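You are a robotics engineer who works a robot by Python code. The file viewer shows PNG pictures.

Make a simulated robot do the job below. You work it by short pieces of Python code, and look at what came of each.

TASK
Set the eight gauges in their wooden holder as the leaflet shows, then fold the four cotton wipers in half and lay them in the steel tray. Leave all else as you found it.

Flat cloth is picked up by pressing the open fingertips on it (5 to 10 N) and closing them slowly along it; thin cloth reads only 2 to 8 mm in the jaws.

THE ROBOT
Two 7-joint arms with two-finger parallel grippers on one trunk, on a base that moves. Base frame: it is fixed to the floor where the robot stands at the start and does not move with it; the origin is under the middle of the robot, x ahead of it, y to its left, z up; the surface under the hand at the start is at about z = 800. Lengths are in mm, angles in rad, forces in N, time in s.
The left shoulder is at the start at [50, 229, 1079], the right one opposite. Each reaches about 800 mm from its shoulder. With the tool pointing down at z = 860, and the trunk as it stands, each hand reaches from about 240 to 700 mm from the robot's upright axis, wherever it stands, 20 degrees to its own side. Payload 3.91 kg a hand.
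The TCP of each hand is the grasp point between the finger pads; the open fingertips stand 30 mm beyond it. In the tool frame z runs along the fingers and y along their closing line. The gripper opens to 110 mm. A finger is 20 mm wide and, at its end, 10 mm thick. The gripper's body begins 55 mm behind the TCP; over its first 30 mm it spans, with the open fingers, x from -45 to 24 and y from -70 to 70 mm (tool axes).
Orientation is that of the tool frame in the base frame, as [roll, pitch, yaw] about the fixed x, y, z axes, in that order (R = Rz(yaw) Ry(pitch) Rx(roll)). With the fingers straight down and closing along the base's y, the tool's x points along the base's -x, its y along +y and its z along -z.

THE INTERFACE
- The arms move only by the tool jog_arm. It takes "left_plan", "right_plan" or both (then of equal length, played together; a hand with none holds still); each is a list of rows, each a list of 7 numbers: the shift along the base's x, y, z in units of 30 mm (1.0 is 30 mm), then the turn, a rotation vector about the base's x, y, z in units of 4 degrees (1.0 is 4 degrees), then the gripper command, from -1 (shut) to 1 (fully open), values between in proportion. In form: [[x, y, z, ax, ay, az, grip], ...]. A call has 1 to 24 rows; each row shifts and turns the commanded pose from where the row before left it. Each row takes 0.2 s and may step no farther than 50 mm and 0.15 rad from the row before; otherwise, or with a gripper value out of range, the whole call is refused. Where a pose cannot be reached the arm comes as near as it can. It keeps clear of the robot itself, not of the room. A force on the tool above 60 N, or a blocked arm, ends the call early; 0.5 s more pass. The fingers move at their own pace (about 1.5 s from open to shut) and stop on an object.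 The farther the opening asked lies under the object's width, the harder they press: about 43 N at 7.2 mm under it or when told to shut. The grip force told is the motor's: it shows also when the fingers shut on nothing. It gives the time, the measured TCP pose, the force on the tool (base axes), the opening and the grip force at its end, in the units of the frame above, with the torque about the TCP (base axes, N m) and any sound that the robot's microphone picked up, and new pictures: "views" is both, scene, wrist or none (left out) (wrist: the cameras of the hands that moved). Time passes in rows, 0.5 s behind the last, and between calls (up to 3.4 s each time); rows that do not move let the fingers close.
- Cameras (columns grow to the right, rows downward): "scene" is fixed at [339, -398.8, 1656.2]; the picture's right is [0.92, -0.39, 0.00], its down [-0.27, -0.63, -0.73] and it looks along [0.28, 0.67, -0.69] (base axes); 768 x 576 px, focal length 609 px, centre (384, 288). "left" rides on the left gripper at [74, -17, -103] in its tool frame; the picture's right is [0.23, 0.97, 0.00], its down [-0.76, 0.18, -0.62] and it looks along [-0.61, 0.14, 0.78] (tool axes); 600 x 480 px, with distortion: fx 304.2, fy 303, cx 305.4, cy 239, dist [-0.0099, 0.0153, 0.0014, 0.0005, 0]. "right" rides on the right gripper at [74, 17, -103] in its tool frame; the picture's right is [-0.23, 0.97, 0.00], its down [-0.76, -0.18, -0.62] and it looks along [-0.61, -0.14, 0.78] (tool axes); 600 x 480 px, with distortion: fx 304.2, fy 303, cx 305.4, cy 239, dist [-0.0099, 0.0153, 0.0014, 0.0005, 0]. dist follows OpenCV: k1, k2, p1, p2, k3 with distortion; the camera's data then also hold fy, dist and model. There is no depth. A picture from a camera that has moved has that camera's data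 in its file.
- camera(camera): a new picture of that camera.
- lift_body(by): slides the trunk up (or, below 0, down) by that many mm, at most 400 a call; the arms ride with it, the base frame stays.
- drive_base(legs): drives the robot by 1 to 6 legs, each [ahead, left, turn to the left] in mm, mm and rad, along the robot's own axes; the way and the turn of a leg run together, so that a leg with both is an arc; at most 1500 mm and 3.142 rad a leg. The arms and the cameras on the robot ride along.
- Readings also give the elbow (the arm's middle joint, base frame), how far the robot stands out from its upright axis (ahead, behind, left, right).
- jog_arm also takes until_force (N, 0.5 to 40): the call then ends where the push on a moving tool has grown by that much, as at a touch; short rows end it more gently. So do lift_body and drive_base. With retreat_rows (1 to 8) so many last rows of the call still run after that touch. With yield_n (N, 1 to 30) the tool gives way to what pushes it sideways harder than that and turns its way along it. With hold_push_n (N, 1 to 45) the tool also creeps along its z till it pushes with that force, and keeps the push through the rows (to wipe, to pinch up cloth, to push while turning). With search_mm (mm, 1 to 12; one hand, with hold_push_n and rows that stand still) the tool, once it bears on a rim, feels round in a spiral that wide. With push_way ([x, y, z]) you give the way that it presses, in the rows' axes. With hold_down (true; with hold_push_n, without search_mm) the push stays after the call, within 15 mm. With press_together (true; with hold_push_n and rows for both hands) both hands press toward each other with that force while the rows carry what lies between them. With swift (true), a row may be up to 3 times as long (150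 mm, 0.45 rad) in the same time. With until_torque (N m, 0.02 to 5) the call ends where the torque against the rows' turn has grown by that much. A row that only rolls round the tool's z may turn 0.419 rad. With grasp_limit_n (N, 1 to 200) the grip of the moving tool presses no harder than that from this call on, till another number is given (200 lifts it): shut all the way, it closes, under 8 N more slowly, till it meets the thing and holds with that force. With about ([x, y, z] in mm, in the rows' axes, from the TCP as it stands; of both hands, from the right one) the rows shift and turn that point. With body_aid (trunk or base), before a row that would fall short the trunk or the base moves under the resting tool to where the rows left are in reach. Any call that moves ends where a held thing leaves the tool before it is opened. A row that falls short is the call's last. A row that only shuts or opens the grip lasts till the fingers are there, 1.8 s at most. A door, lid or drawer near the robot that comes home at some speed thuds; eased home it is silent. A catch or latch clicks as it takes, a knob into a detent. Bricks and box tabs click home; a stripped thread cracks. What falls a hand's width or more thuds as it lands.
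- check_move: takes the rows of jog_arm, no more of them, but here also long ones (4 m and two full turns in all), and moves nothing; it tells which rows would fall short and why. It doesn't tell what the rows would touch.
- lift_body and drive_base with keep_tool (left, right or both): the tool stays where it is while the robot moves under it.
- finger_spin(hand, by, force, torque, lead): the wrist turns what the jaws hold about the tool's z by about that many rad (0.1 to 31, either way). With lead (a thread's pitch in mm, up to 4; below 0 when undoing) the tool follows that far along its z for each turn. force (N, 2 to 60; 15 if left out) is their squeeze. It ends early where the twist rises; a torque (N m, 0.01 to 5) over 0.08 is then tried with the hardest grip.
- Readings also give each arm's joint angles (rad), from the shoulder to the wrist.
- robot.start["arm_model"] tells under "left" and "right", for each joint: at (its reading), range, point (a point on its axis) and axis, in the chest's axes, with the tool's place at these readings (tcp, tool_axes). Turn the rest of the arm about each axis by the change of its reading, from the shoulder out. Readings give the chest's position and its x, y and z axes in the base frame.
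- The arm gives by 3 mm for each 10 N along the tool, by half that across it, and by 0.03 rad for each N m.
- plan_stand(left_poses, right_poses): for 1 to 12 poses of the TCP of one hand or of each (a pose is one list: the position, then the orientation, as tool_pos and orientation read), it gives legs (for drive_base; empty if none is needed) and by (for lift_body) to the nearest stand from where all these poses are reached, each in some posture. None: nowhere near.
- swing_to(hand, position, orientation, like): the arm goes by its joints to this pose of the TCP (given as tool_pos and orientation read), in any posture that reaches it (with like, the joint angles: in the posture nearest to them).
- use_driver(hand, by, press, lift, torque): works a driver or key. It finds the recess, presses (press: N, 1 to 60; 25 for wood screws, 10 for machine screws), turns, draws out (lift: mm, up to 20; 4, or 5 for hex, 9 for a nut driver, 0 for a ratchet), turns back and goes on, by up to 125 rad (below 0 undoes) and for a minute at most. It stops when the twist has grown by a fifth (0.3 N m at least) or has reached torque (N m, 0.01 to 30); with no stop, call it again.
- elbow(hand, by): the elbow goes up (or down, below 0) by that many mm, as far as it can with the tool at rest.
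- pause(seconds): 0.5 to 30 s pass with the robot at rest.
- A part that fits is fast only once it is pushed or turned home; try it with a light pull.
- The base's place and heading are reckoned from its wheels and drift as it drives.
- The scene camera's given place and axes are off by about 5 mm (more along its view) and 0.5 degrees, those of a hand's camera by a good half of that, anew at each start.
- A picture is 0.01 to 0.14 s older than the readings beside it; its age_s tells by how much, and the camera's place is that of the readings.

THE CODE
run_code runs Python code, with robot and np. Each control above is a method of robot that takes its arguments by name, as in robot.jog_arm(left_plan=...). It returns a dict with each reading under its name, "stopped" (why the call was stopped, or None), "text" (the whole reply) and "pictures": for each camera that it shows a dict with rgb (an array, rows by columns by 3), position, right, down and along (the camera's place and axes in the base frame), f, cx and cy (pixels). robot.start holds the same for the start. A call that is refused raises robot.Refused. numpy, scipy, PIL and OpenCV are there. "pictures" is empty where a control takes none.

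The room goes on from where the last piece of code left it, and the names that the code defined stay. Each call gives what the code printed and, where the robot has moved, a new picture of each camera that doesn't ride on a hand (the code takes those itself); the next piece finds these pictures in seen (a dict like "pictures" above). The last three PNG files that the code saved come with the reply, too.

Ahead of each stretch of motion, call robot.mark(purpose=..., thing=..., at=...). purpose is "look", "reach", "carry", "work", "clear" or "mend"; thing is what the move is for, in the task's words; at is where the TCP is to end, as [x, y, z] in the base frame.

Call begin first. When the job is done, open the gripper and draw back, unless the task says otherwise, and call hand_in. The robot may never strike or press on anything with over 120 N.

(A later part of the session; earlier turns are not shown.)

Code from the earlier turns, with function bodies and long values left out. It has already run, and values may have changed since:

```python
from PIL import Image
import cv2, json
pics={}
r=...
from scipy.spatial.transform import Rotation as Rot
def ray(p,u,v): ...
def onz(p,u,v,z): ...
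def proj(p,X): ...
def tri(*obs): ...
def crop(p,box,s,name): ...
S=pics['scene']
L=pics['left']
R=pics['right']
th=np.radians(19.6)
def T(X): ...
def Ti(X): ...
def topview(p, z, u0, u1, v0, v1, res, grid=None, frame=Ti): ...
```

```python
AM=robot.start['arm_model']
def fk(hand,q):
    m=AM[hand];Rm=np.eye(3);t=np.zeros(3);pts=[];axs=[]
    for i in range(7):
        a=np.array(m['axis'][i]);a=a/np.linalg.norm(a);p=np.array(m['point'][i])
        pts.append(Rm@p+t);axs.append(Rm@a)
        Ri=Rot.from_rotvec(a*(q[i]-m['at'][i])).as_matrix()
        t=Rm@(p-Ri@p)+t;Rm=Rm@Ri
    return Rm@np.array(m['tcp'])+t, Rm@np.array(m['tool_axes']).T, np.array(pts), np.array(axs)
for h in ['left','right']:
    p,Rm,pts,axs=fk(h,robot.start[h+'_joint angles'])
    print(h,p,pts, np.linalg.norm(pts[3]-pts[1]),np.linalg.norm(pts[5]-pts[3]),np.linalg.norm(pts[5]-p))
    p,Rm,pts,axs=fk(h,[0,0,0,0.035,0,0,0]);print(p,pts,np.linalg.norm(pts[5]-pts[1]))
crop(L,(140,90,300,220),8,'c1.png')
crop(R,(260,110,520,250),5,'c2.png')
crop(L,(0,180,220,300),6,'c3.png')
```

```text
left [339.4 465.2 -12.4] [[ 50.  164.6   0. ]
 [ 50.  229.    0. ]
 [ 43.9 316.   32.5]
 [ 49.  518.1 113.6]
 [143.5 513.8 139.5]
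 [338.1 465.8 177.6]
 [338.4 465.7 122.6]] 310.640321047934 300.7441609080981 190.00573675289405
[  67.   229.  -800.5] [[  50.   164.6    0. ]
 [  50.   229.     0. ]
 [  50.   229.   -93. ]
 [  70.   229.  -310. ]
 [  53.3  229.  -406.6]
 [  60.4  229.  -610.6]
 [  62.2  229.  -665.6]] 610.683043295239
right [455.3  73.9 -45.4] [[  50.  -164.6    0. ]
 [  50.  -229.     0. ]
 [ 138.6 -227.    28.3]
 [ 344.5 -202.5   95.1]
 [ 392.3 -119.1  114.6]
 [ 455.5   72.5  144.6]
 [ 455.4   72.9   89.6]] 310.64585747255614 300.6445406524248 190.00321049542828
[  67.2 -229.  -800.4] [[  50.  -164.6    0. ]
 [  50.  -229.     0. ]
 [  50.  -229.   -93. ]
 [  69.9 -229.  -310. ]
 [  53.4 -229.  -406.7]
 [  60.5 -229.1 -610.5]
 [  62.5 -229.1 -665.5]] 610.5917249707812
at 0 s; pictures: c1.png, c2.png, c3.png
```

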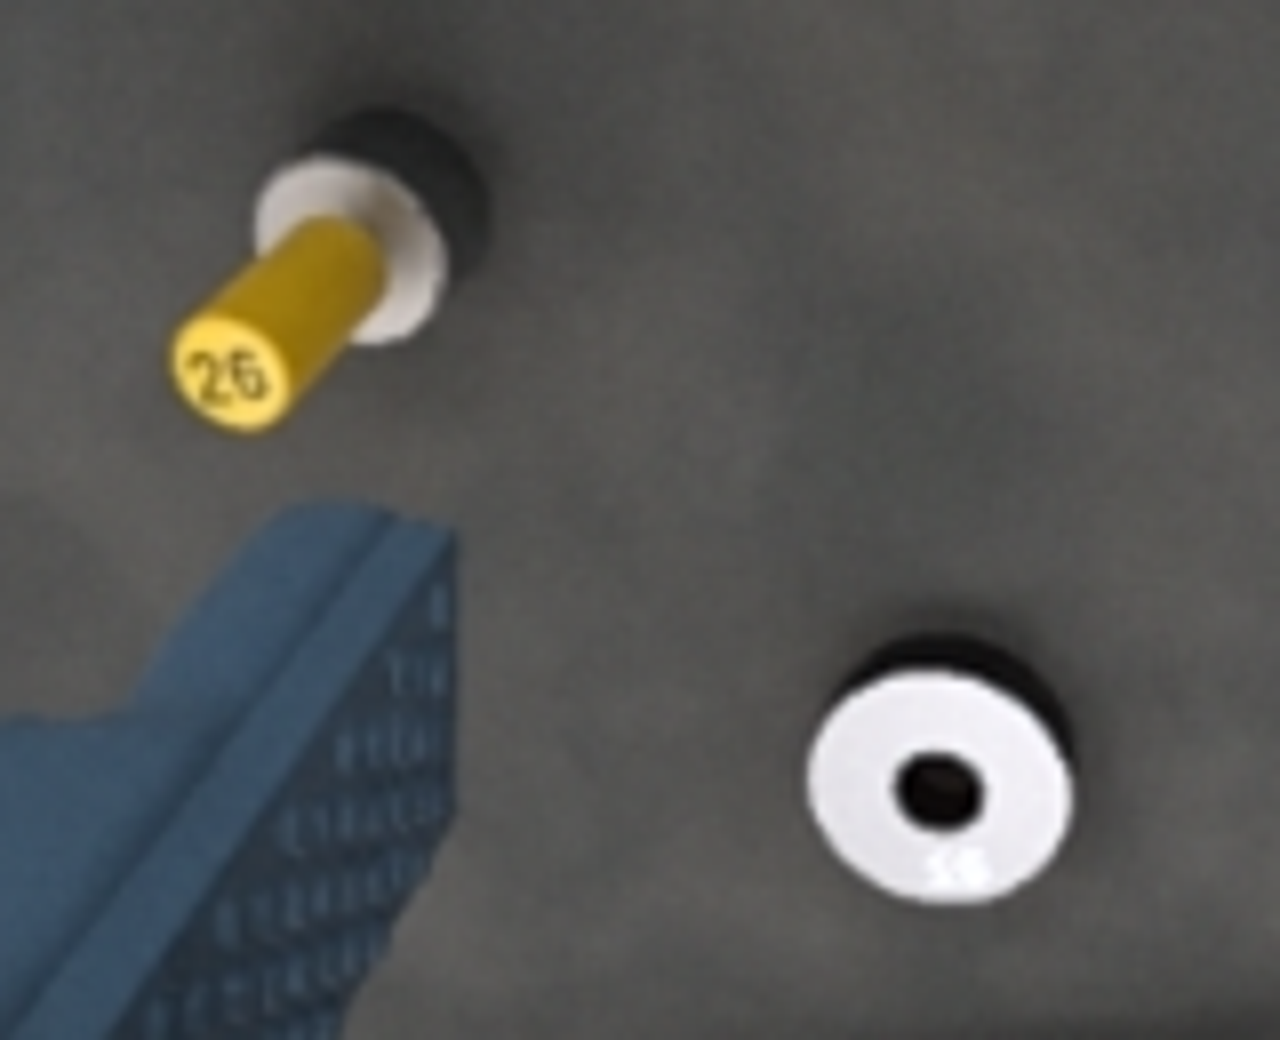

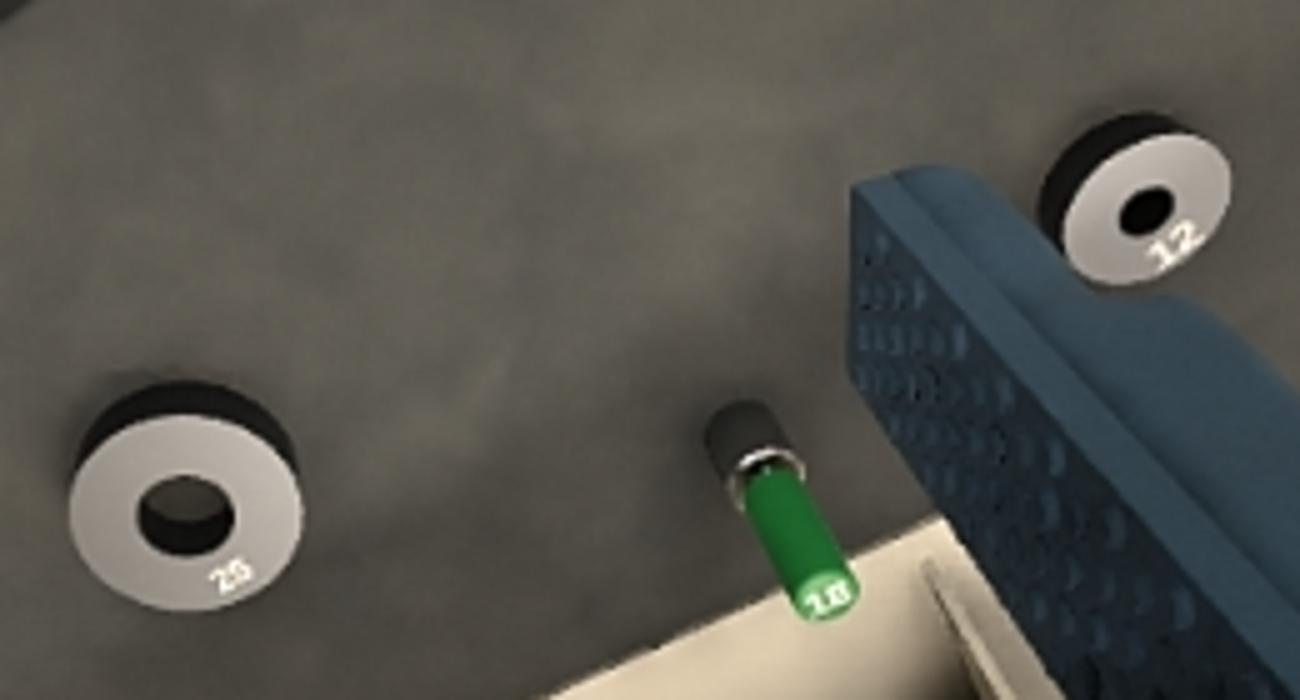

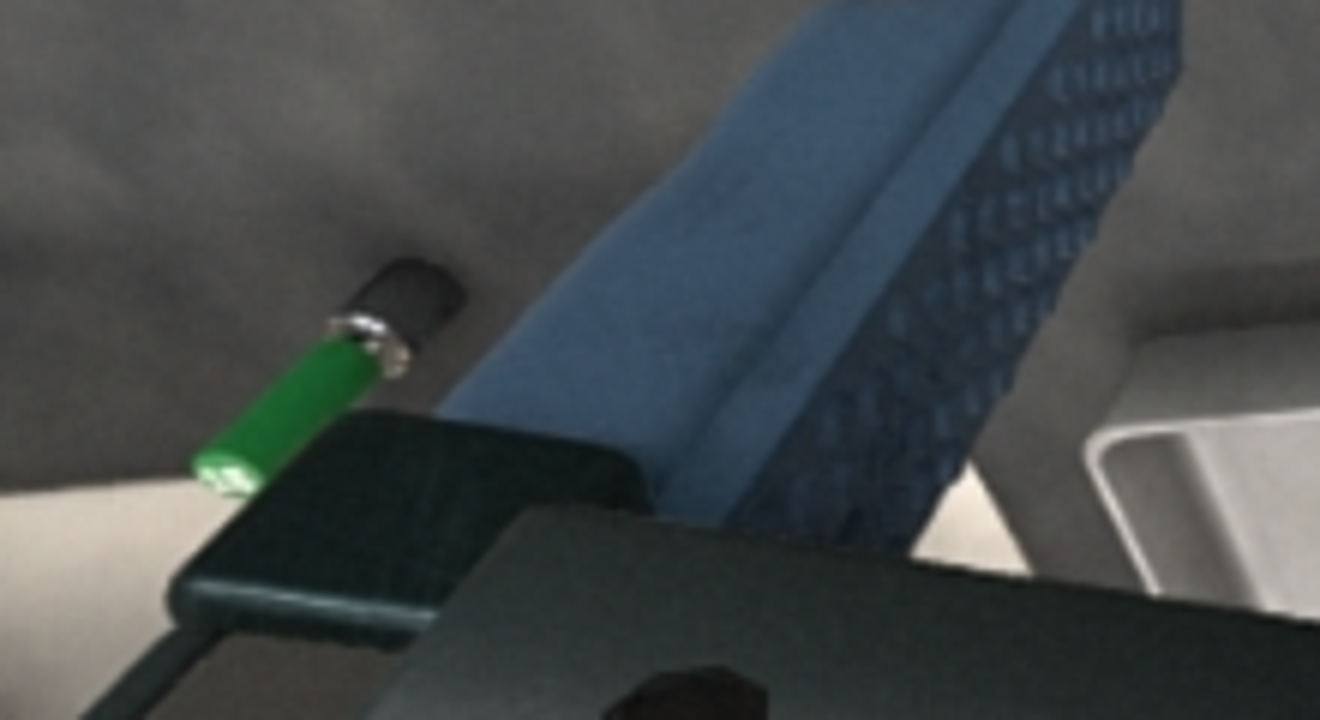

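```python
from scipy.ndimage import map_coordinates, gaussian_filter
from scipy.optimize import least_squares
def edgepts(p,c,r,angs=None,w=3.0,sign=0,chan=None,n=(0,0,1)):
    img=p['rgb'].astype(float)
    g=img.mean(2) if chan is None else img@np.array(chan,float)
    if angs is None: angs=np.arange(0,360,5)
    out=[]
    for a in np.radians(angs):
        e=np.array([np.cos(a),np.sin(a),0]);t=np.array([-np.sin(a),np.cos(a),0])
        q=proj(p,[np.array(c)+r*e,np.array(c)+r*e+0.2*t,np.array(c)+(r+1)*e])
        tt=q[1]-q[0];nn=np.array([tt[1],-tt[0]]);nn/=np.linalg.norm(nn)
        if nn@(q[2]-q[0])<0: nn=-nn
        s=np.arange(-w,w+.01,.1)
        P=q[0]+s[:,None]*nn
        v=map_coordinates(g,[P[:,1],P[:,0]],order=1,mode='nearest')
        d=np.gradient(gaussian_filter(v,5))
        d=np.abs(d) if sign==0 else sign*d
        k=np.argmax(d)
        if 2<k<len(s)-3: out.append([*P[k],d[k]*10])
    return np.array(out)
def fitcirc(p,c,r,angs=None,w=3.0,sign=0,chan=None,fixr=False,it=2):
    c=np.array(c,float)
    for _ in range(it):
        E=edgepts(p,c,r,angs,w,sign,chan)
        X=np.array([onz(p,u,v,c[2]) for u,v,_ in E])
        if fixr:
            s=least_squares(lambda x:np.hypot(*(X[:,:2]-x).T)-r,c[:2],loss='soft_l1',f_scale=.3);c[:2]=s.x
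        else:
            s=least_squares(lambda x:np.hypot(*(X[:,:2]-x[:2]).T)-x[2],[*c[:2],r],loss='soft_l1',f_scale=.3);c[:2]=s.x[:2];r=s.x[2]
        w=min(w,2.0)
    return c,round(float(r),2),round(float(np.median(np.abs(s.fun))),2),len(E)
for z in [800,815]:
    print(z)
    print(' r25 R',fitcirc(R,onz(R,297,212.5,z),31,sign=-1),fitcirc(R,onz(R,297,212.5,z),12.5,sign=1))
    print(' r25 S',fitcirc(S,onz(S,426.5,471,z),31,sign=-1),fitcirc(S,onz(S,426.5,471,z),12.5,sign=1))
    print(' r12 R',fitcirc(R,onz(R,489,152,z),20,sign=-1),fitcirc(R,onz(R,489,152,z),6,sign=1))
    print(' r16 L',fitcirc(L,onz(L,257,188.5,z),22,sign=-1),fitcirc(L,onz(L,257,188.5,z),7,sign=1))
    print(' r20 S',fitcirc(S,onz(S,457.3,229.5,z),27,sign=0))
print('green top',tri((R,260+826/5-.5,110+597/5-.5),(L,227/6-.5,180+472/6-.5)),tri((R,260+826/5-.5,110+597/5-.5),(S,230+854/5-.5,280+494/5-.5)))
print('stand corner',tri((R,260+945/5-.5,110+520/5-.5),(S,230+748/5-.5,280+363/5-.5)))
print('gusset foot',tri((R,260+925/5-.5,110+558/5-.5),(S,230+933/5-.5,280+476/5-.5)))
print('ring12',tri((R,489,152),(S,230+643/5-.5,280+460/5-.5)))
print('teal',tri((L,435.5,188.5),(S,231,258)))
```

```text
800
 r25 R (array([597.4,  31.1, 800. ]), 30.91, 0.13, 72) (array([597.3,  31. , 800. ]), 12.94, 0.14, 72)
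 r25 S (array([590. ,  29.6, 800. ]), 29.81, 0.12, 72) (array([589.9,  29.7, 800. ]), 11.76, 0.12, 72)
 r12 R (array([565. , 267.3, 800. ]), 17.99, 0.11, 72) (array([565.1, 267.4, 800. ]), 5.95, 0.06, 72)
 r16 L (array([483.5, 428.7, 800. ]), 22.45, 0.13, 72) (array([483.7, 428.7, 800. ]), 7.73, 0.11, 72)
 r20 S (array([915.9, 551.9, 800. ]), 26.84, 1.13, 72)
815
 r25 R (array([587.8,  33.7, 815. ]), 29.53, 0.13, 72) (array([587.7,  33.7, 815. ]), 12.36, 0.14, 72)
 r25 S (array([585.6,  22.1, 815. ]), 29.29, 0.11, 72) (array([585.5,  22.2, 815. ]), 11.56, 0.12, 72)
 r12 R (array([556.8, 259.4, 815. ]), 17.19, 0.08, 72) (array([557. , 259.5, 815. ]), 5.68, 0.06, 72)
 r16 L (array([474.6, 429.5, 815. ]), 21.54, 0.11, 72) (array([474.8, 429.5, 815. ]), 7.42, 0.11, 72)
 r20 S (array([905.7, 535.3, 815. ]), 26.39, 1.16, 72)
green top (array([597.8, 171.9, 881.3]), [2.2, 2.2]) (array([609.8, 174.5, 857.7]), [4.9, 4.9])
stand corner (array([577.3, 195.4, 896.2]), [8.5, 8.5])
gusset foot (array([665.1, 225.3, 781.9]), [5.2, 5.2])
ring12 (array([570. , 271.5, 783.6]), [5.1, 5.1])
teal (array([426.2, 668.3, 790.7]), [5.8, 5.8])
at 0 s; pictures: none, as the robot has not moved
```

```python
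from scipy.spatial.transform import Slerp
ST=dict(robot.start)
def upd(r):
    for k,v in r.items():
        if k not in('pictures','text'): ST[k]=v
    return r
def pos(h): return np.array(ST[h+'_tool_pos'],float)
def rot(h): return Rot.from_euler('xyz',ST[h+'_orientation'])
R0=Rot.from_matrix(np.diag([-1.,1,-1]))
def down(yaw,tilt=0,side=0):
    # yaw: heading of the hand (deg, base frame); tilt>0: fingertips lean away along the heading
    return Rot.from_euler('z',yaw,degrees=True)*Rot.from_euler('y',-tilt,degrees=True)*Rot.from_euler('x',side,degrees=True)*R0
GR={'left':1.0,'right':1.0}
def gv(w): return float(np.clip(2*w/110-1,-1,1))
def dense(h,wps,blend=40,p0=None,r0=None):
    P=[pos(h) if p0 is None else np.array(p0,float)];Q=[rot(h) if r0 is None else r0];G=[GR[h]]
    for w in wps:
        P.append(np.array(w[0],float));Q.append(w[1] if len(w)>1 and w[1] is not None else Q[-1]);G.append(gv(w[2]) if len(w)>2 and w[2] is not None else G[-1])
    P=np.array(P);n=len(P)-1
    cost=np.array([max(np.linalg.norm(P[i+1]-P[i]),(Q[i+1]*Q[i].inv()).magnitude()*330,1e-3) for i in range(n)])
    s=np.r_[0,np.cumsum(cost)]
    ss=np.linspace(0,s[-1],400)
    X=np.stack([np.interp(ss,s,P[:,k]) for k in range(3)],1)
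    for i in range(1,n):
        b=min(blend,cost[i-1]*.5,cost[i]*.5)
        A=np.array([np.interp(s[i]-b,s,P[:,k]) for k in range(3)]);B=np.array([np.interp(s[i]+b,s,P[:,k]) for k in range(3)])
        m=(ss>s[i]-b)&(ss<s[i]+b);t=((ss[m]-s[i]+b)/(2*b))[:,None]
        X[m]=(1-t)**2*A+2*t*(1-t)*P[i]+t*t*B
    return ss,X,Slerp(s,Rot.concatenate(Q)),(s,np.array(G))
def prof(n):
    v=np.ones(n)
    if n>=5: v[0]=.45;v[1]=.85;v[-1]=.3;v[-2]=.65
    elif n>=3: v[0]=.6;v[-1]=.5
    return np.cumsum(v)/v.sum(),v.sum()
def nrows(d,step):
    n=1
    while d[0][-1]/prof(n)[1]>step: n+=1
    return n
def mkrows(d,n):
    ss,X,sl,(s,G)=d;f=np.clip(np.r_[0,prof(n)[0]]*ss[-1],0,s[-1])
    P=np.stack([np.interp(f,ss,X[:,k]) for k in range(3)],1);Q=sl(f);g=np.interp(f,s,G)
    return [[*((P[i+1]-P[i])/30),*(np.degrees((Q[i+1]*Q[i].inv()).as_rotvec())/4),float(g[i+1])] for i in range(n)]
def show(r,hs=('left','right')):
    print('t',r['time'],'stopped:',r['stopped'])
    for h in hs:
        e=(rot(h)*R0.inv()).as_euler('ZYX',degrees=True)
        print(' ',h,pos(h),'T',T(pos(h)),'yaw/tilt/side',np.array([e[0],-e[1],e[2]]),'F',r[h+'_force'],'w',r[h+'_grip_width'],'gf',r[h+'_grasp_force'],'q',np.round(r[h+'_joint angles'],2).tolist(),'elb',r[h+'_elbow'])
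    ex=[l for l in r['text'].split('\n') if not l.startswith(('left_','right_','time','trunk','robot x','stands','chest'))]
    print('  base',r.get('robot x, y, heading'),'chest z',r['chest position'][2],'|',' / '.join(ex))
def plans(left=None,right=None,step=44,blend=40,n=None):
    D={h:dense(h,w,blend) for h,w in(('left',left),('right',right)) if w}
    n=n or max(nrows(d,step) for d in D.values())
    return {h+'_plan':mkrows(d,n) for h,d in D.items()}
def play(pl,**kw):
    n=len(next(iter(pl.values())));k=int(np.ceil(n/24));ix=np.linspace(0,n,k+1).round().astype(int)
    for a,b in zip(ix[:-1],ix[1:]):
        r=upd(robot.jog_arm(**{h:[[float(x) for x in row] for row in v[a:b]] for h,v in pl.items()},**kw))
        for h,v in pl.items(): GR[h[:-5]]=v[b-1][6]
        if r['stopped']: break
    show(r,[h[:-5] for h in pl]);return r
def move(left=None,right=None,step=44,blend=40,n=None,tail=None,**kw):
    pl=plans(left,right,step,blend,n)
    if tail:
        for h in pl:
            t=tail[h[:-5]] if isinstance(tail,dict) else tail
            pl[h]+=[[0]*6+[gv(w)] for w in t]
    return play(pl,**kw)
def check(left=None,right=None,step=44,blend=40):
    pl=plans(left,right,step,blend)
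    if len(next(iter(pl.values())))>24: pl=plans(left,right,step,blend,24)
    r=robot.check_move(**{h:[[float(x) for x in row] for row in v] for h,v in pl.items()});print('check:',r['text']);return r
def cam(c,name=None,s=2):
    p=robot.camera(camera=c)['pictures'][c]
    if c!='scene': p['tcp']=pos(c);p['rot']=rot(c)
    if name:
        im=Image.fromarray(p['rgb']);im.resize((int(im.width*s),int(im.height*s)),Image.LANCZOS).save(name)
    return p
def mark(purpose,thing,at): robot.mark(purpose=purpose,thing=thing,at=[float(x) for x in at])
wl=[([479,429,900],down(-70),80)];wr=[([591,33,900],down(10),95)]
c=check(wl,wr)
```

```text
check: every row is in reach
at 0 s; pictures: scene
```

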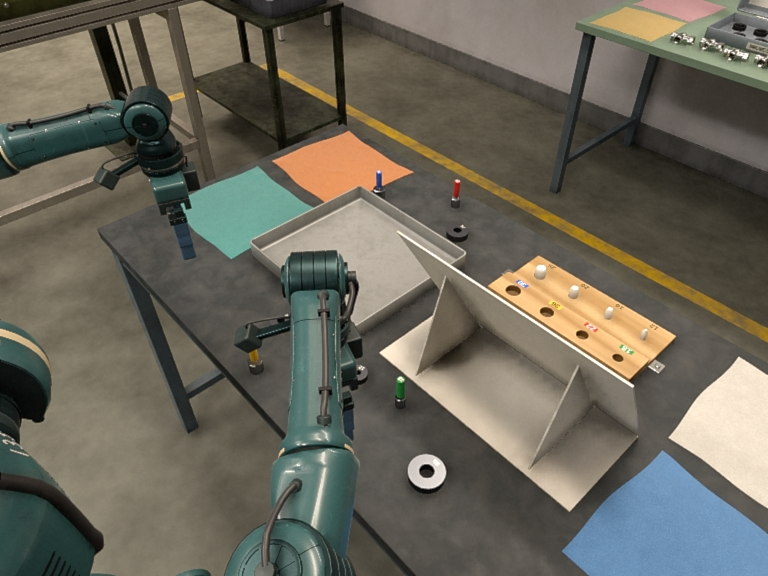

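```python
mark('reach','ring gauges 16 and 25',[479,429,900])
r=move(wl,wr)
L1=cam('left','c1.png');R1=cam('right','c2.png')
```

```text
t 2.7 stopped: None
  left [478.9 428.8 900. ] T [595.  243.3 900. ] yaw/tilt/side [-70.   -0.3   0. ] F [0.1, -0.2, 0.1] w 80.2 gf 0.0 q [-0.85, 2.18, 0.52, 1.5, 2.01, -1.21, -0.98] elb [200.0, 477.9, 1188.9]
  right [590.9  33.  899.6] T [ 567.7 -167.1  899.6] yaw/tilt/side [ 9.7 -0.1 -0. ] F [-0.2, 0.5, 0.3] w 96.9 gf 0.1 q [1.6, -0.21, -1.62, 0.49, 1.64, -1.57, 0.53] elb [348.9, -145.0, 1087.9]
  base [-0.1, -1.3, -0.002] chest z 1079.5 | left joints allow a turn about the tool's z of: [2.094, -4.189] / right joints allow a turn about the tool's z of: [2.443, -3.491]
at 3 s; pictures: scene, c1.png, c2.png
```

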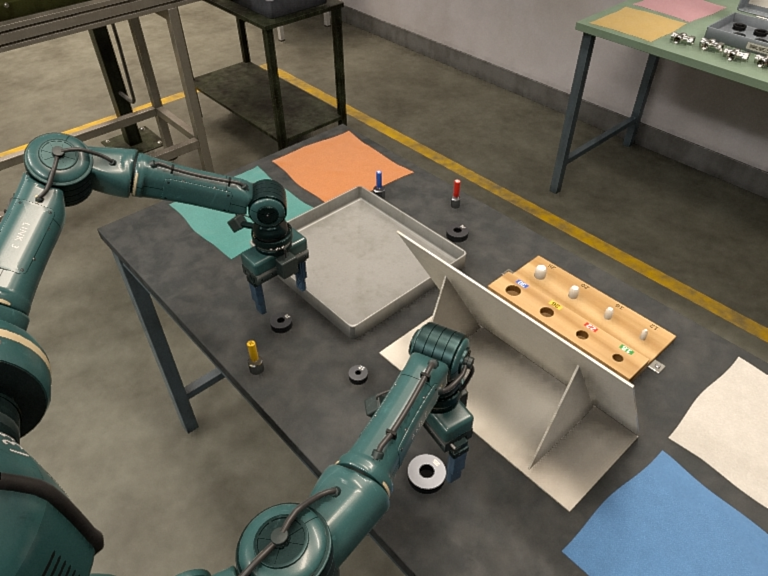

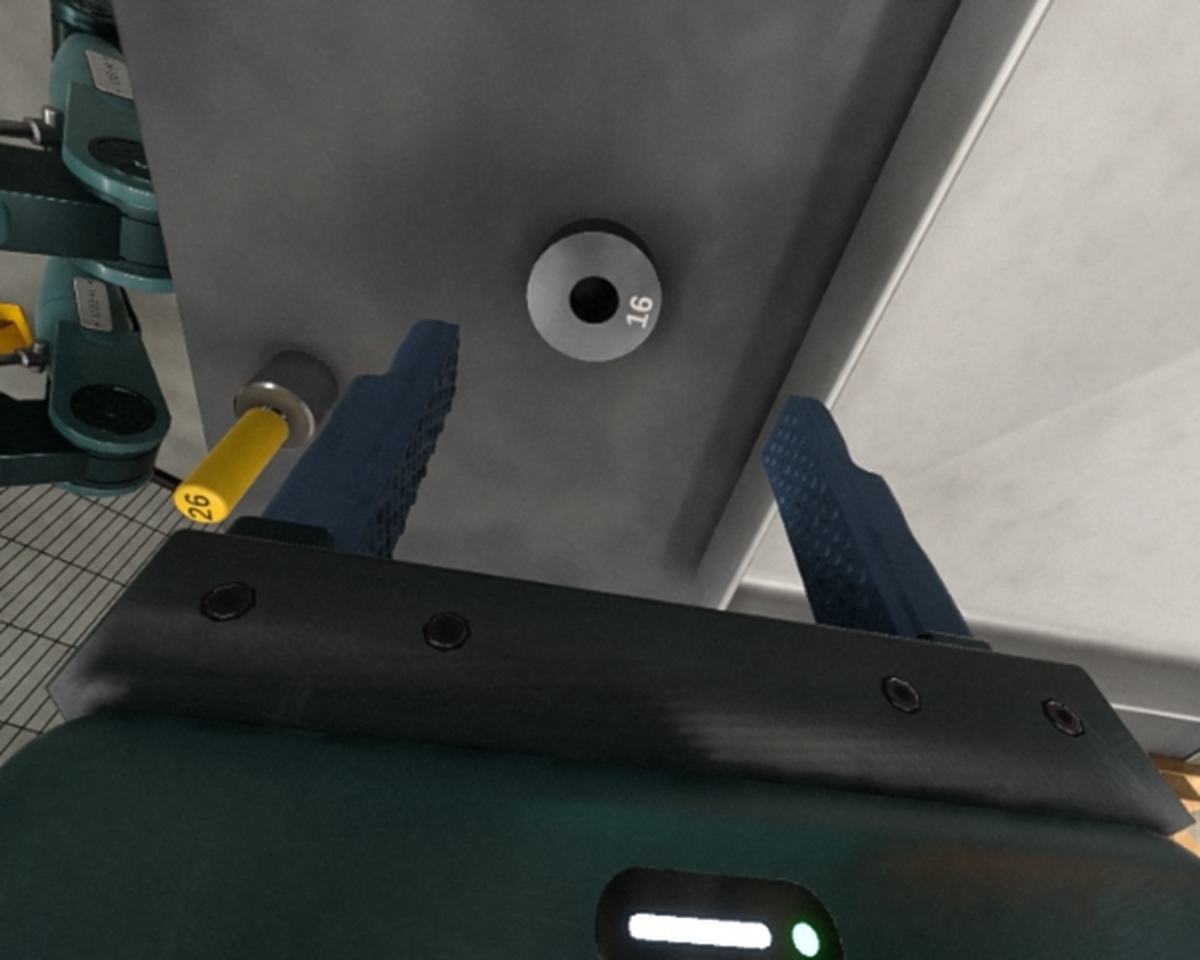

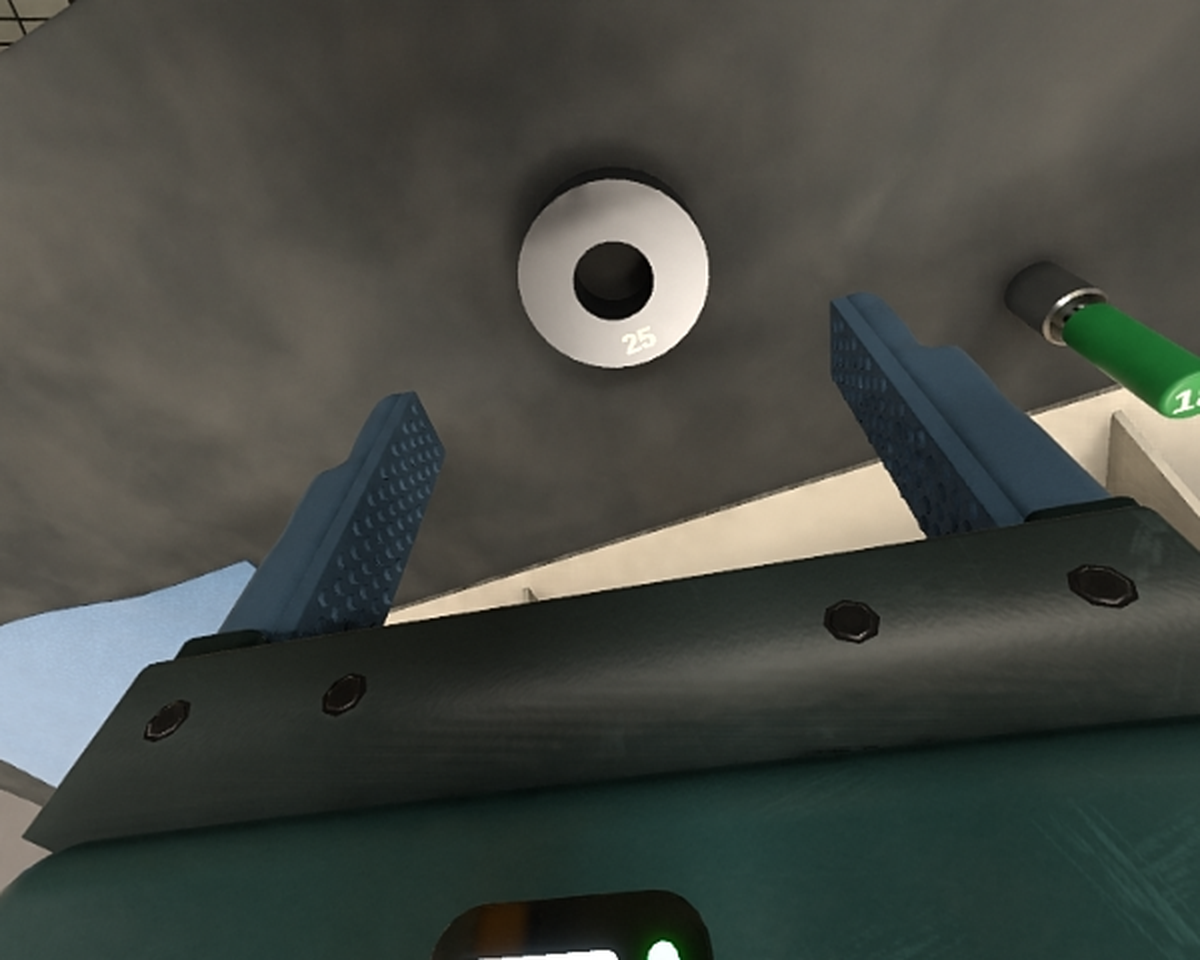

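```python
def ony(p,u,v,y):
    o,d=ray(p,u,v);return o+d*(y-o[1])/d[1]
for y in (80,110,140):
    print(y,'Lknee',ony(L1,62,79,y+45),'Rknee',ony(L1,57,204,-y+45),'Rknee front',ony(L1,84,208,-y+45),'Rthigh',ony(L1,0,215,-y+45))
for z in (800,805,810,815):
    print(z)
    print(' r25 R1',fitcirc(R1,onz(R1,306.5,138,z),30,sign=-1,w=5),fitcirc(R1,onz(R1,306.5,140,z),12.5,sign=1,w=5),'R0',fitcirc(R,onz(R,297,212.5,z),31,sign=-1))
    print(' r16 L1',fitcirc(L1,onz(L1,297,149,z),22,sign=0,w=4),fitcirc(L1,onz(L1,297,149,z),8,sign=1),'L0',fitcirc(L,onz(L,257,188.5,z),22,sign=-1))
print('yellow top',tri((L,140+230/8-.5,90+372/8-.5),(L1,99.5,251.5)))
print('gusset foot',tri((R,260+925/5-.5,110+558/5-.5),(R1,557,205.5)))
crop(L1,(0,0,150,300),4,'c1.png')
```

```text
80 Lknee [101.  125.  329.3] Rknee [202.9 -35.  493.2] Rknee front [241.4 -35.  474.8] Rthigh [160.1 -35.  567. ]
110 Lknee [128.6 155.  384.3] Rknee [189.5 -65.  464.2] Rknee front [230.2 -65.  444.7] Rthigh [144.2 -65.  542.2]
140 Lknee [156.2 185.  439.4] Rknee [176.1 -95.  435.2] Rknee front [219.  -95.  414.6] Rthigh [128.4 -95.  517.4]
800
 r25 R1 (array([591.4,  33.8, 800. ]), 32.13, 0.08, 72) (array([591.3,  33.8, 800. ]), 13.6, 0.06, 72) R0 (array([597.4,  31.1, 800. ]), 30.91, 0.13, 72)
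 r16 L1 (array([477.6, 420.5, 800. ]), 23.13, 0.06, 72) (array([477.6, 420.5, 800. ]), 8.51, 0.06, 72) L0 (array([483.5, 428.7, 800. ]), 22.45, 0.13, 72)
805
 r25 R1 (array([589.5,  33.9, 805. ]), 31.34, 0.07, 72) (array([589.5,  33.9, 805. ]), 13.27, 0.06, 72) R0 (array([594.2,  32. , 805. ]), 30.45, 0.13, 72)
 r16 L1 (array([476.6, 422.2, 805. ]), 22.55, 0.06, 72) (array([476.6, 422.3, 805. ]), 8.31, 0.06, 72) L0 (array([480.5, 429. , 805. ]), 22.15, 0.13, 72)
810
 r25 R1 (array([587.6,  34. , 810. ]), 30.54, 0.06, 72) (array([587.6,  34. , 810. ]), 12.93, 0.06, 72) R0 (array([591. ,  32.8, 810. ]), 29.99, 0.14, 72)
 r16 L1 (array([475.7, 424. , 810. ]), 21.98, 0.06, 72) (array([475.6, 424.1, 810. ]), 8.09, 0.06, 72) L0 (array([477.5, 429.3, 810. ]), 21.84, 0.12, 72)
815
 r25 R1 (array([585.8,  34.1, 815. ]), 29.75, 0.06, 72) (array([585.8,  34.1, 815. ]), 12.59, 0.05, 72) R0 (array([587.8,  33.7, 815. ]), 29.53, 0.13, 72)
 r16 L1 (array([474.7, 425.8, 815. ]), 21.41, 0.06, 72) (array([474.7, 425.8, 815. ]), 7.88, 0.06, 72) L0 (array([474.6, 429.5, 815. ]), 21.54, 0.11, 72)
yellow top (array([401.8, 339.7, 874.8]), [1.4, 1.4])
gusset foot (array([650.9, 220.6, 805.3]), [0.1, 0.1])
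at 3 s; pictures: c1.png
```

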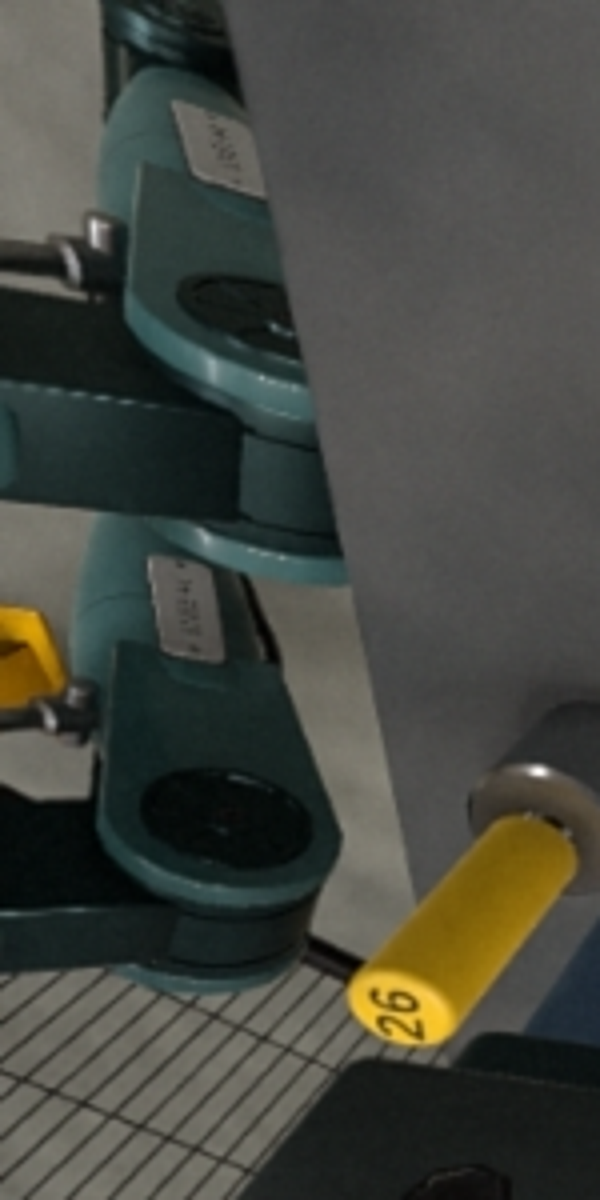

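```python
for p,h in((L,'left'),(R,'right')):
    p['tcp']=np.array(robot.start[h+'_tool_pos']);p['rot']=Rot.from_euler('xyz',robot.start[h+'_orientation'])
def tipview(p,w,S_=12,half=28):
    ims=[]
    for sg in(-1,1):
        P=np.array([[10,sg*w/2,30],[-10,sg*w/2,30],[10,sg*(w/2+10),30],[10,sg*w/2,0],[-10,sg*w/2,0]])
        uv=proj(p,p['tcp']+p['rot'].apply(P))
        c=np.round(uv[:2].mean(0)).astype(int)
        sub=p['rgb'][c[1]-half:c[1]+half,c[0]-half:c[0]+half]
        sub=np.clip((sub/255.)**.7*300,0,255).astype(np.uint8)
        im=cv2.resize(sub,None,fx=S_,fy=S_,interpolation=cv2.INTER_CUBIC)
        for q in uv:
            x,y=((q-c+half+.5)*S_);cv2.circle(im,(int(x),int(y)),4,(255,0,0),-1)
        print(sg,'origin',c-half,uv[:2].round(1).tolist())
        ims.append(im)
    return np.hstack(ims)
Image.fromarray(np.vstack([tipview(L,109.9),tipview(L1,80.2)])).save('c1.png')
Image.fromarray(np.vstack([tipview(R,109.9),tipview(R1,96.9)])).save('c2.png')
def fitbottom(p,c,r,z0,angs,w=3):
    z=z0
    for _ in range(2):
        E=edgepts(p,[c[0],c[1],z],r,angs,w,sign=1)
        s=least_squares(lambda x:[np.hypot(*(onz(p,u,v,x[0])[:2]-c[:2]))-r for u,v,_ in E],[z],loss='soft_l1',f_scale=.3);z=s.x[0];w=1.5
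    return z
print(fitbottom(R1,np.array([585.8,34.1]),29.75,798,np.arange(150,215,3)),fitbottom(L1,np.array([475.3,424.7]),21.75,798,np.arange(70,130,3)))
```

```text
-1 origin [163 140] [[191.0, 148.8], [191.1, 187.1]]
1 origin [380 184] [[416.3, 196.6], [399.8, 227.8]]
-1 origin [195 147] [[224.2, 156.1], [221.6, 193.2]]
1 origin [353 179] [[388.5, 190.9], [373.9, 222.9]]
-1 origin [174 184] [[193.2, 196.0], [209.9, 227.2]]
1 origin [390 139] [[418.3, 147.5], [418.5, 185.9]]
-1 origin [185 181] [[205.3, 193.6], [221.2, 225.2]]
1 origin [377 142] [[403.9, 150.9], [405.2, 188.8]]
798.0620951490049 797.4075621582166
at 3 s; pictures: c1.png, c2.png
```

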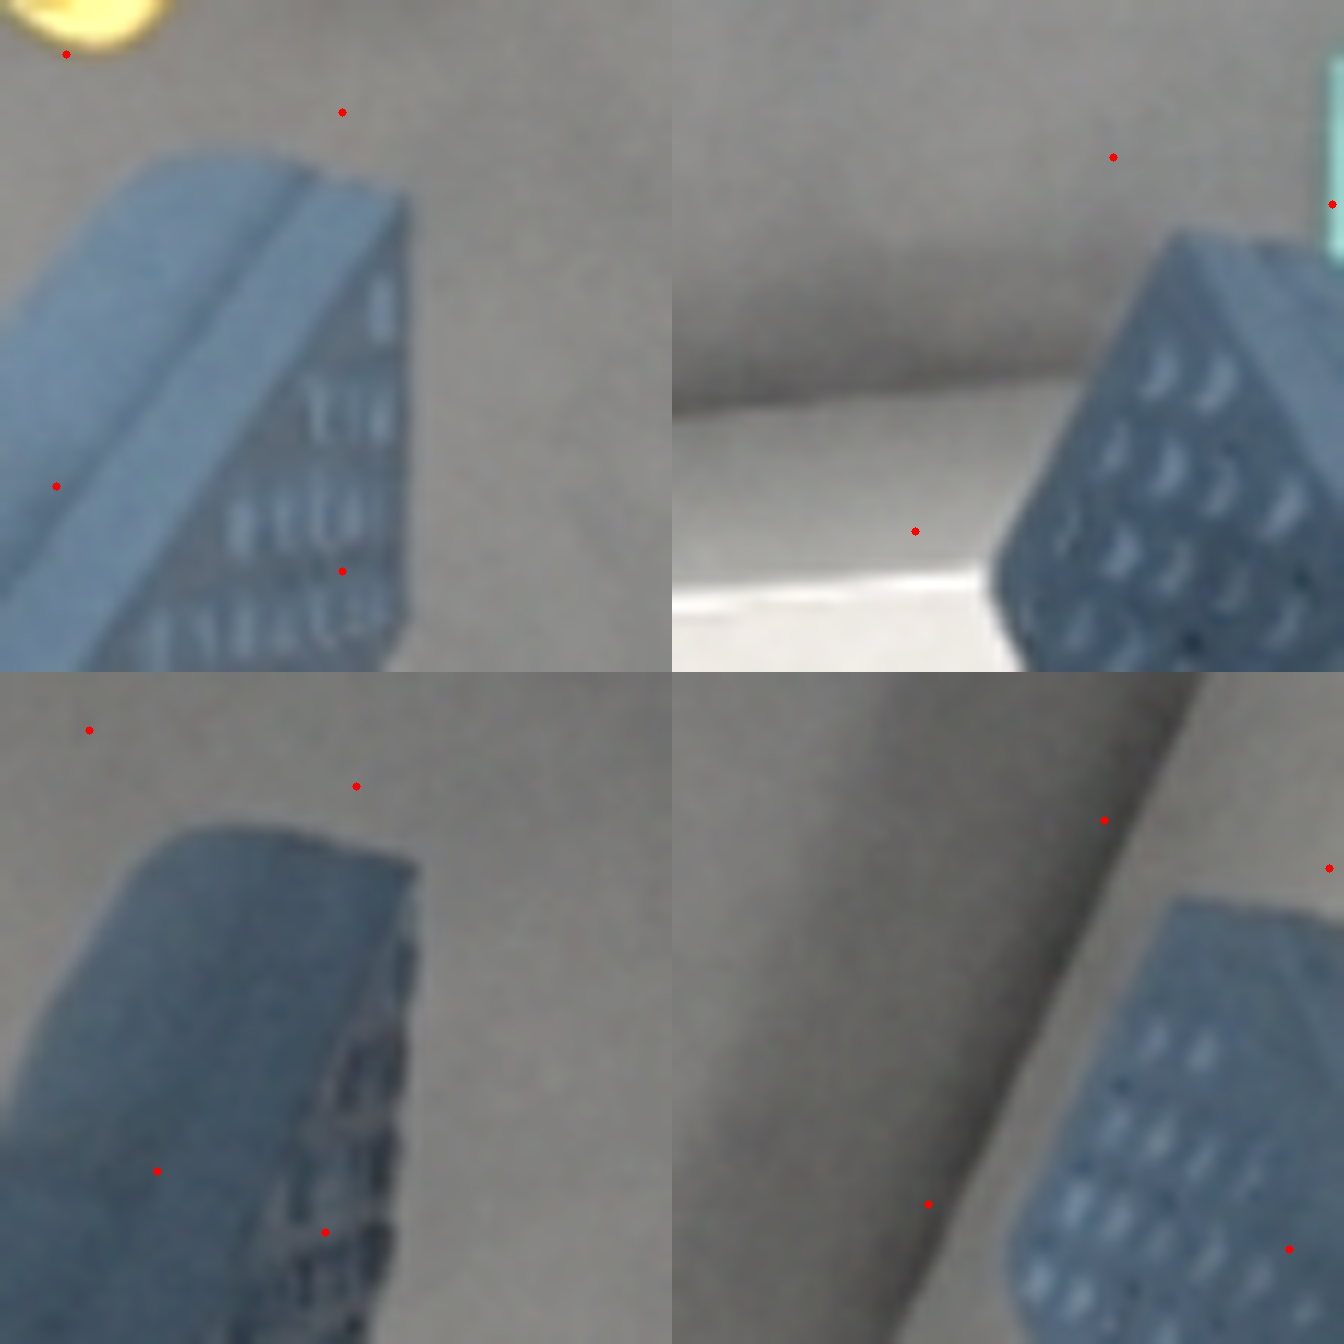

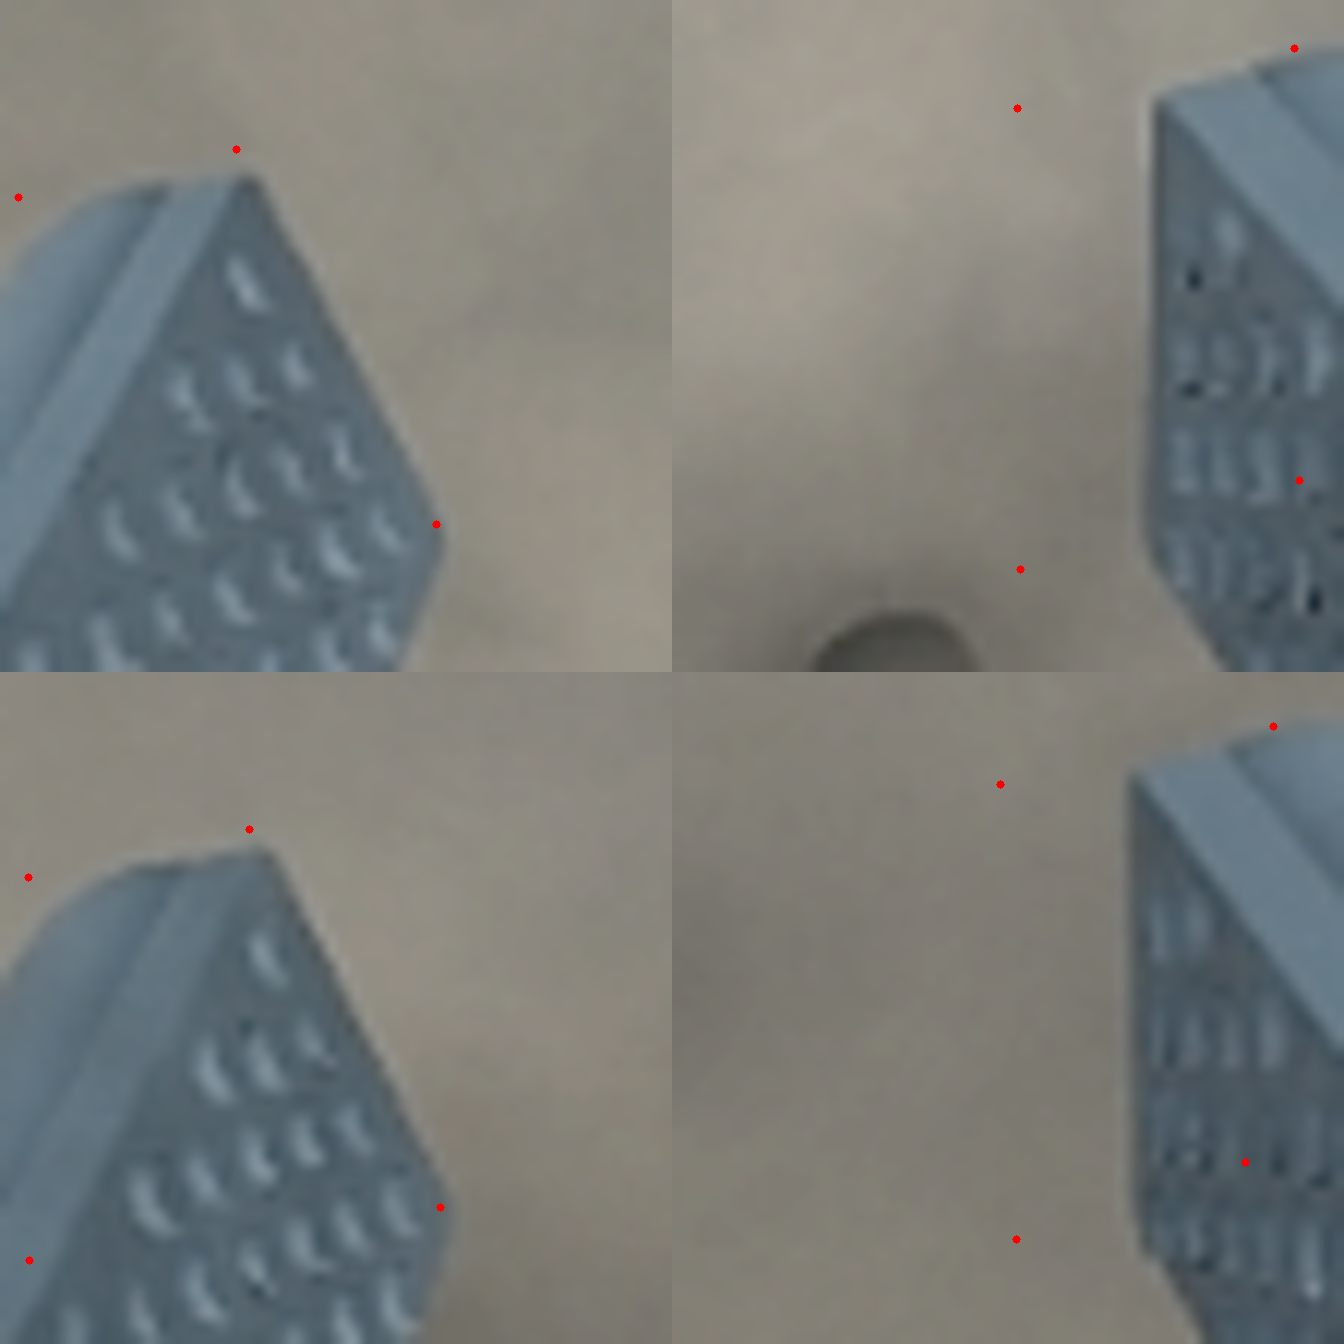

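```python
def zp(o,x,y): return (o[0]+x/12-.5,o[1]+y/12-.5)
FO={'left':[(L,109.9,-1,1,zp((163,140),410,190)),(L,109.9,-1,-1,zp((163,140),408,615)),(L,109.9,1,1,zp((380,184),508,230)),(L,109.9,1,-1,zp((380,184),316,580)),
 (L1,80.2,-1,1,zp((195,147),420,194)),(L1,80.2,1,1,zp((353,179),508,225)),(L1,80.2,1,-1,zp((353,179),333,590))],
 'right':[(R,109.9,-1,1,zp((174,184),255,172)),(R,109.9,-1,-1,zp((174,184),448,535)),(R,109.9,1,1,zp((390,139),484,95)),(R,109.9,1,-1,zp((390,139),473,545)),
 (R1,96.9,-1,1,zp((185,181),268,173)),(R1,96.9,-1,-1,zp((185,181),455,540)),(R1,96.9,1,1,zp((377,142),458,98)),(R1,96.9,1,-1,zp((377,142),466,563))]}
def corr(p,x):
    q=dict(p);q['position']=np.array(p['position'])+p['rot'].apply(x[:3])
    dR=Rot.from_rotvec(p['rot'].apply(np.radians(x[3:6])))
    for k in('right','down','along'): q[k]=dR.apply(p[k])
    return q
def resid(x):
    out=[]
    for i,h in enumerate(('left','right')):
        xx=x[6*i:6*i+6]
        for p,w,sg,sx,uv in FO[h]:
            out+=list((proj(corr(p,xx),p['tcp']+p['rot'].apply([sx*x[12],sg*w/2,30+x[13]]))[0]-uv)/.5)
        out+=list(xx[:3]/2.5)+list(xx[3:]/.3)
    out+=[(x[12]-9.5)/1,x[13]/.5]
    return out
s=least_squares(resid,np.r_[np.zeros(12),9.5,0]);print(np.round(s.x,2).tolist(),np.round(s.fun,1))
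CAL={'left':s.x[:6],'right':s.x[6:12]}
Lc,L1c,Rc,R1c=corr(L,CAL['left']),corr(L1,CAL['left']),corr(R,CAL['right']),corr(R1,CAL['right'])
for z in (810,815,820):
    print(z)
    print(' r25 R1',fitcirc(R1c,onz(R1c,306.5,138,z),30,sign=-1,w=5),fitcirc(R1c,onz(R1c,306.5,140,z),12.5,sign=1,w=5),'R0',fitcirc(Rc,onz(Rc,297,212.5,z),31,sign=-1))
    print(' r16 L1',fitcirc(L1c,onz(L1c,297,149,z),22,sign=0,w=4),fitcirc(L1c,onz(L1c,297,149,z),8,sign=1),'L0',fitcirc(Lc,onz(Lc,257,188.5,z),22,sign=-1))
print('yellow top',tri((Lc,140+230/8-.5,90+372/8-.5),(L1c,99.5,251.5)))
print('gusset foot',tri((Rc,260+925/5-.5,110+558/5-.5),(R1c,557,205.5)))
```

```text
[0.83, -2.75, 1.96, 0.16, 0.03, 0.0, -2.51, -2.96, 5.21, 0.04, 0.02, 0.16, 9.43, -0.29] [-0.  -0.1 -0.5  0.8  0.7  0.4  0.5  0.5  0.8 -0.4 -1.  -0.3 -0.5 -1.1
  0.3 -1.1  0.8  0.5  0.1  0.  -0.6 -0.7 -0.  -0.3 -0.2  0.1  0.4  1.1
  0.5  0.1  0.4  0.7 -0.2  0.8 -0.3 -1.8 -1.  -1.2  2.1  0.1  0.1  0.5
 -0.1 -0.6]
810
 r25 R1 (array([588.6,  31.3, 810. ]), 29.71, 0.07, 72) (array([588.6,  31.3, 810. ]), 12.58, 0.06, 72) R0 (array([589.9,  30. , 810. ]), 29.51, 0.14, 72)
 r16 L1 (array([471.9, 424.5, 810. ]), 21.74, 0.06, 72) (array([471.8, 424.5, 810. ]), 8.01, 0.06, 72) L0 (array([475.3, 425.6, 810. ]), 21.72, 0.12, 72)
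815
 r25 R1 (array([586.7,  31.4, 815. ]), 28.92, 0.07, 72) (array([586.7,  31.4, 815. ]), 12.24, 0.06, 72) R0 (array([586.7,  30.9, 815. ]), 29.05, 0.14, 72)
 r16 L1 (array([470.9, 426.2, 815. ]), 21.18, 0.06, 72) (array([470.9, 426.3, 815. ]), 7.8, 0.06, 72) L0 (array([472.4, 425.9, 815. ]), 21.42, 0.11, 72)
820
 r25 R1 (array([584.6,  31.6, 820. ]), 28.27, 0.09, 72) (array([584.9,  31.5, 820. ]), 11.9, 0.05, 72) R0 (array([583.5,  31.9, 820. ]), 28.59, 0.11, 72)
 r16 L1 (array([470., 428., 820.]), 20.6, 0.06, 72) (array([469.9, 428. , 820. ]), 7.59, 0.05, 72) L0 (array([469.4, 426.2, 820. ]), 21.12, 0.11, 72)
yellow top (array([399.4, 337.3, 872.9]), [0.3, 0.3])
gusset foot (array([653.3, 216.5, 800.9]), [0.2, 0.2])
at 3 s; pictures: none, as the robot has not moved
```

```python
_cam=cam
def cam(c,name=None,s=2):
    p=_cam(c,name,s)
    return p if c=='scene' else corr(p,CAL[c])
mark('reach','ring gauges 16 and 25',[471.8,424.9,831])
r=move([([472.5,425.3,865],down(-70),70),([471.8,424.9,831],None,62)],[([588.1,31.5,865],down(10),84),([587.8,31.3,831],None,78)],step=24)
if not r['stopped'] and abs(r['left_force'][2])<5 and abs(r['right_force'][2])<5:
    r=play({'left_plan':[[0]*6+[-1]],'right_plan':[[0]*6+[-1]]},grasp_limit_n=30)
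L2=cam('left','c1.png');R2=cam('right','c2.png')
```

```text
t 4.1 stopped: None
  left [471.6 425.1 833.4] T [586.9 242.3 833.4] yaw/tilt/side [-70.    0.1   0.2] F [-2.0, 0.8, 5.3] w 61.6 gf 0.0 q [-0.98, 2.17, 0.5, 1.53, 1.97, -1.04, -0.95] elb [211.9, 479.1, 1166.0]
  right [587.5  31.4 830.8] T [ 564.  -167.5  830.8] yaw/tilt/side [10.2 -0.1  0.1] F [0.0, 0.0, 0.0] w 77.2 gf 0.0 q [1.5, -0.2, -1.7, 0.5, 1.64, -1.45, 0.53] elb [349.3, -147.1, 1055.1]
  base [-0.1, -1.3, -0.002] chest z 1079.9 | left joints allow a turn about the tool's z of: [2.094, -4.189] / right joints allow a turn about the tool's z of: [2.443, -3.491]
at 4 s; pictures: scene, c1.png, c2.png
```

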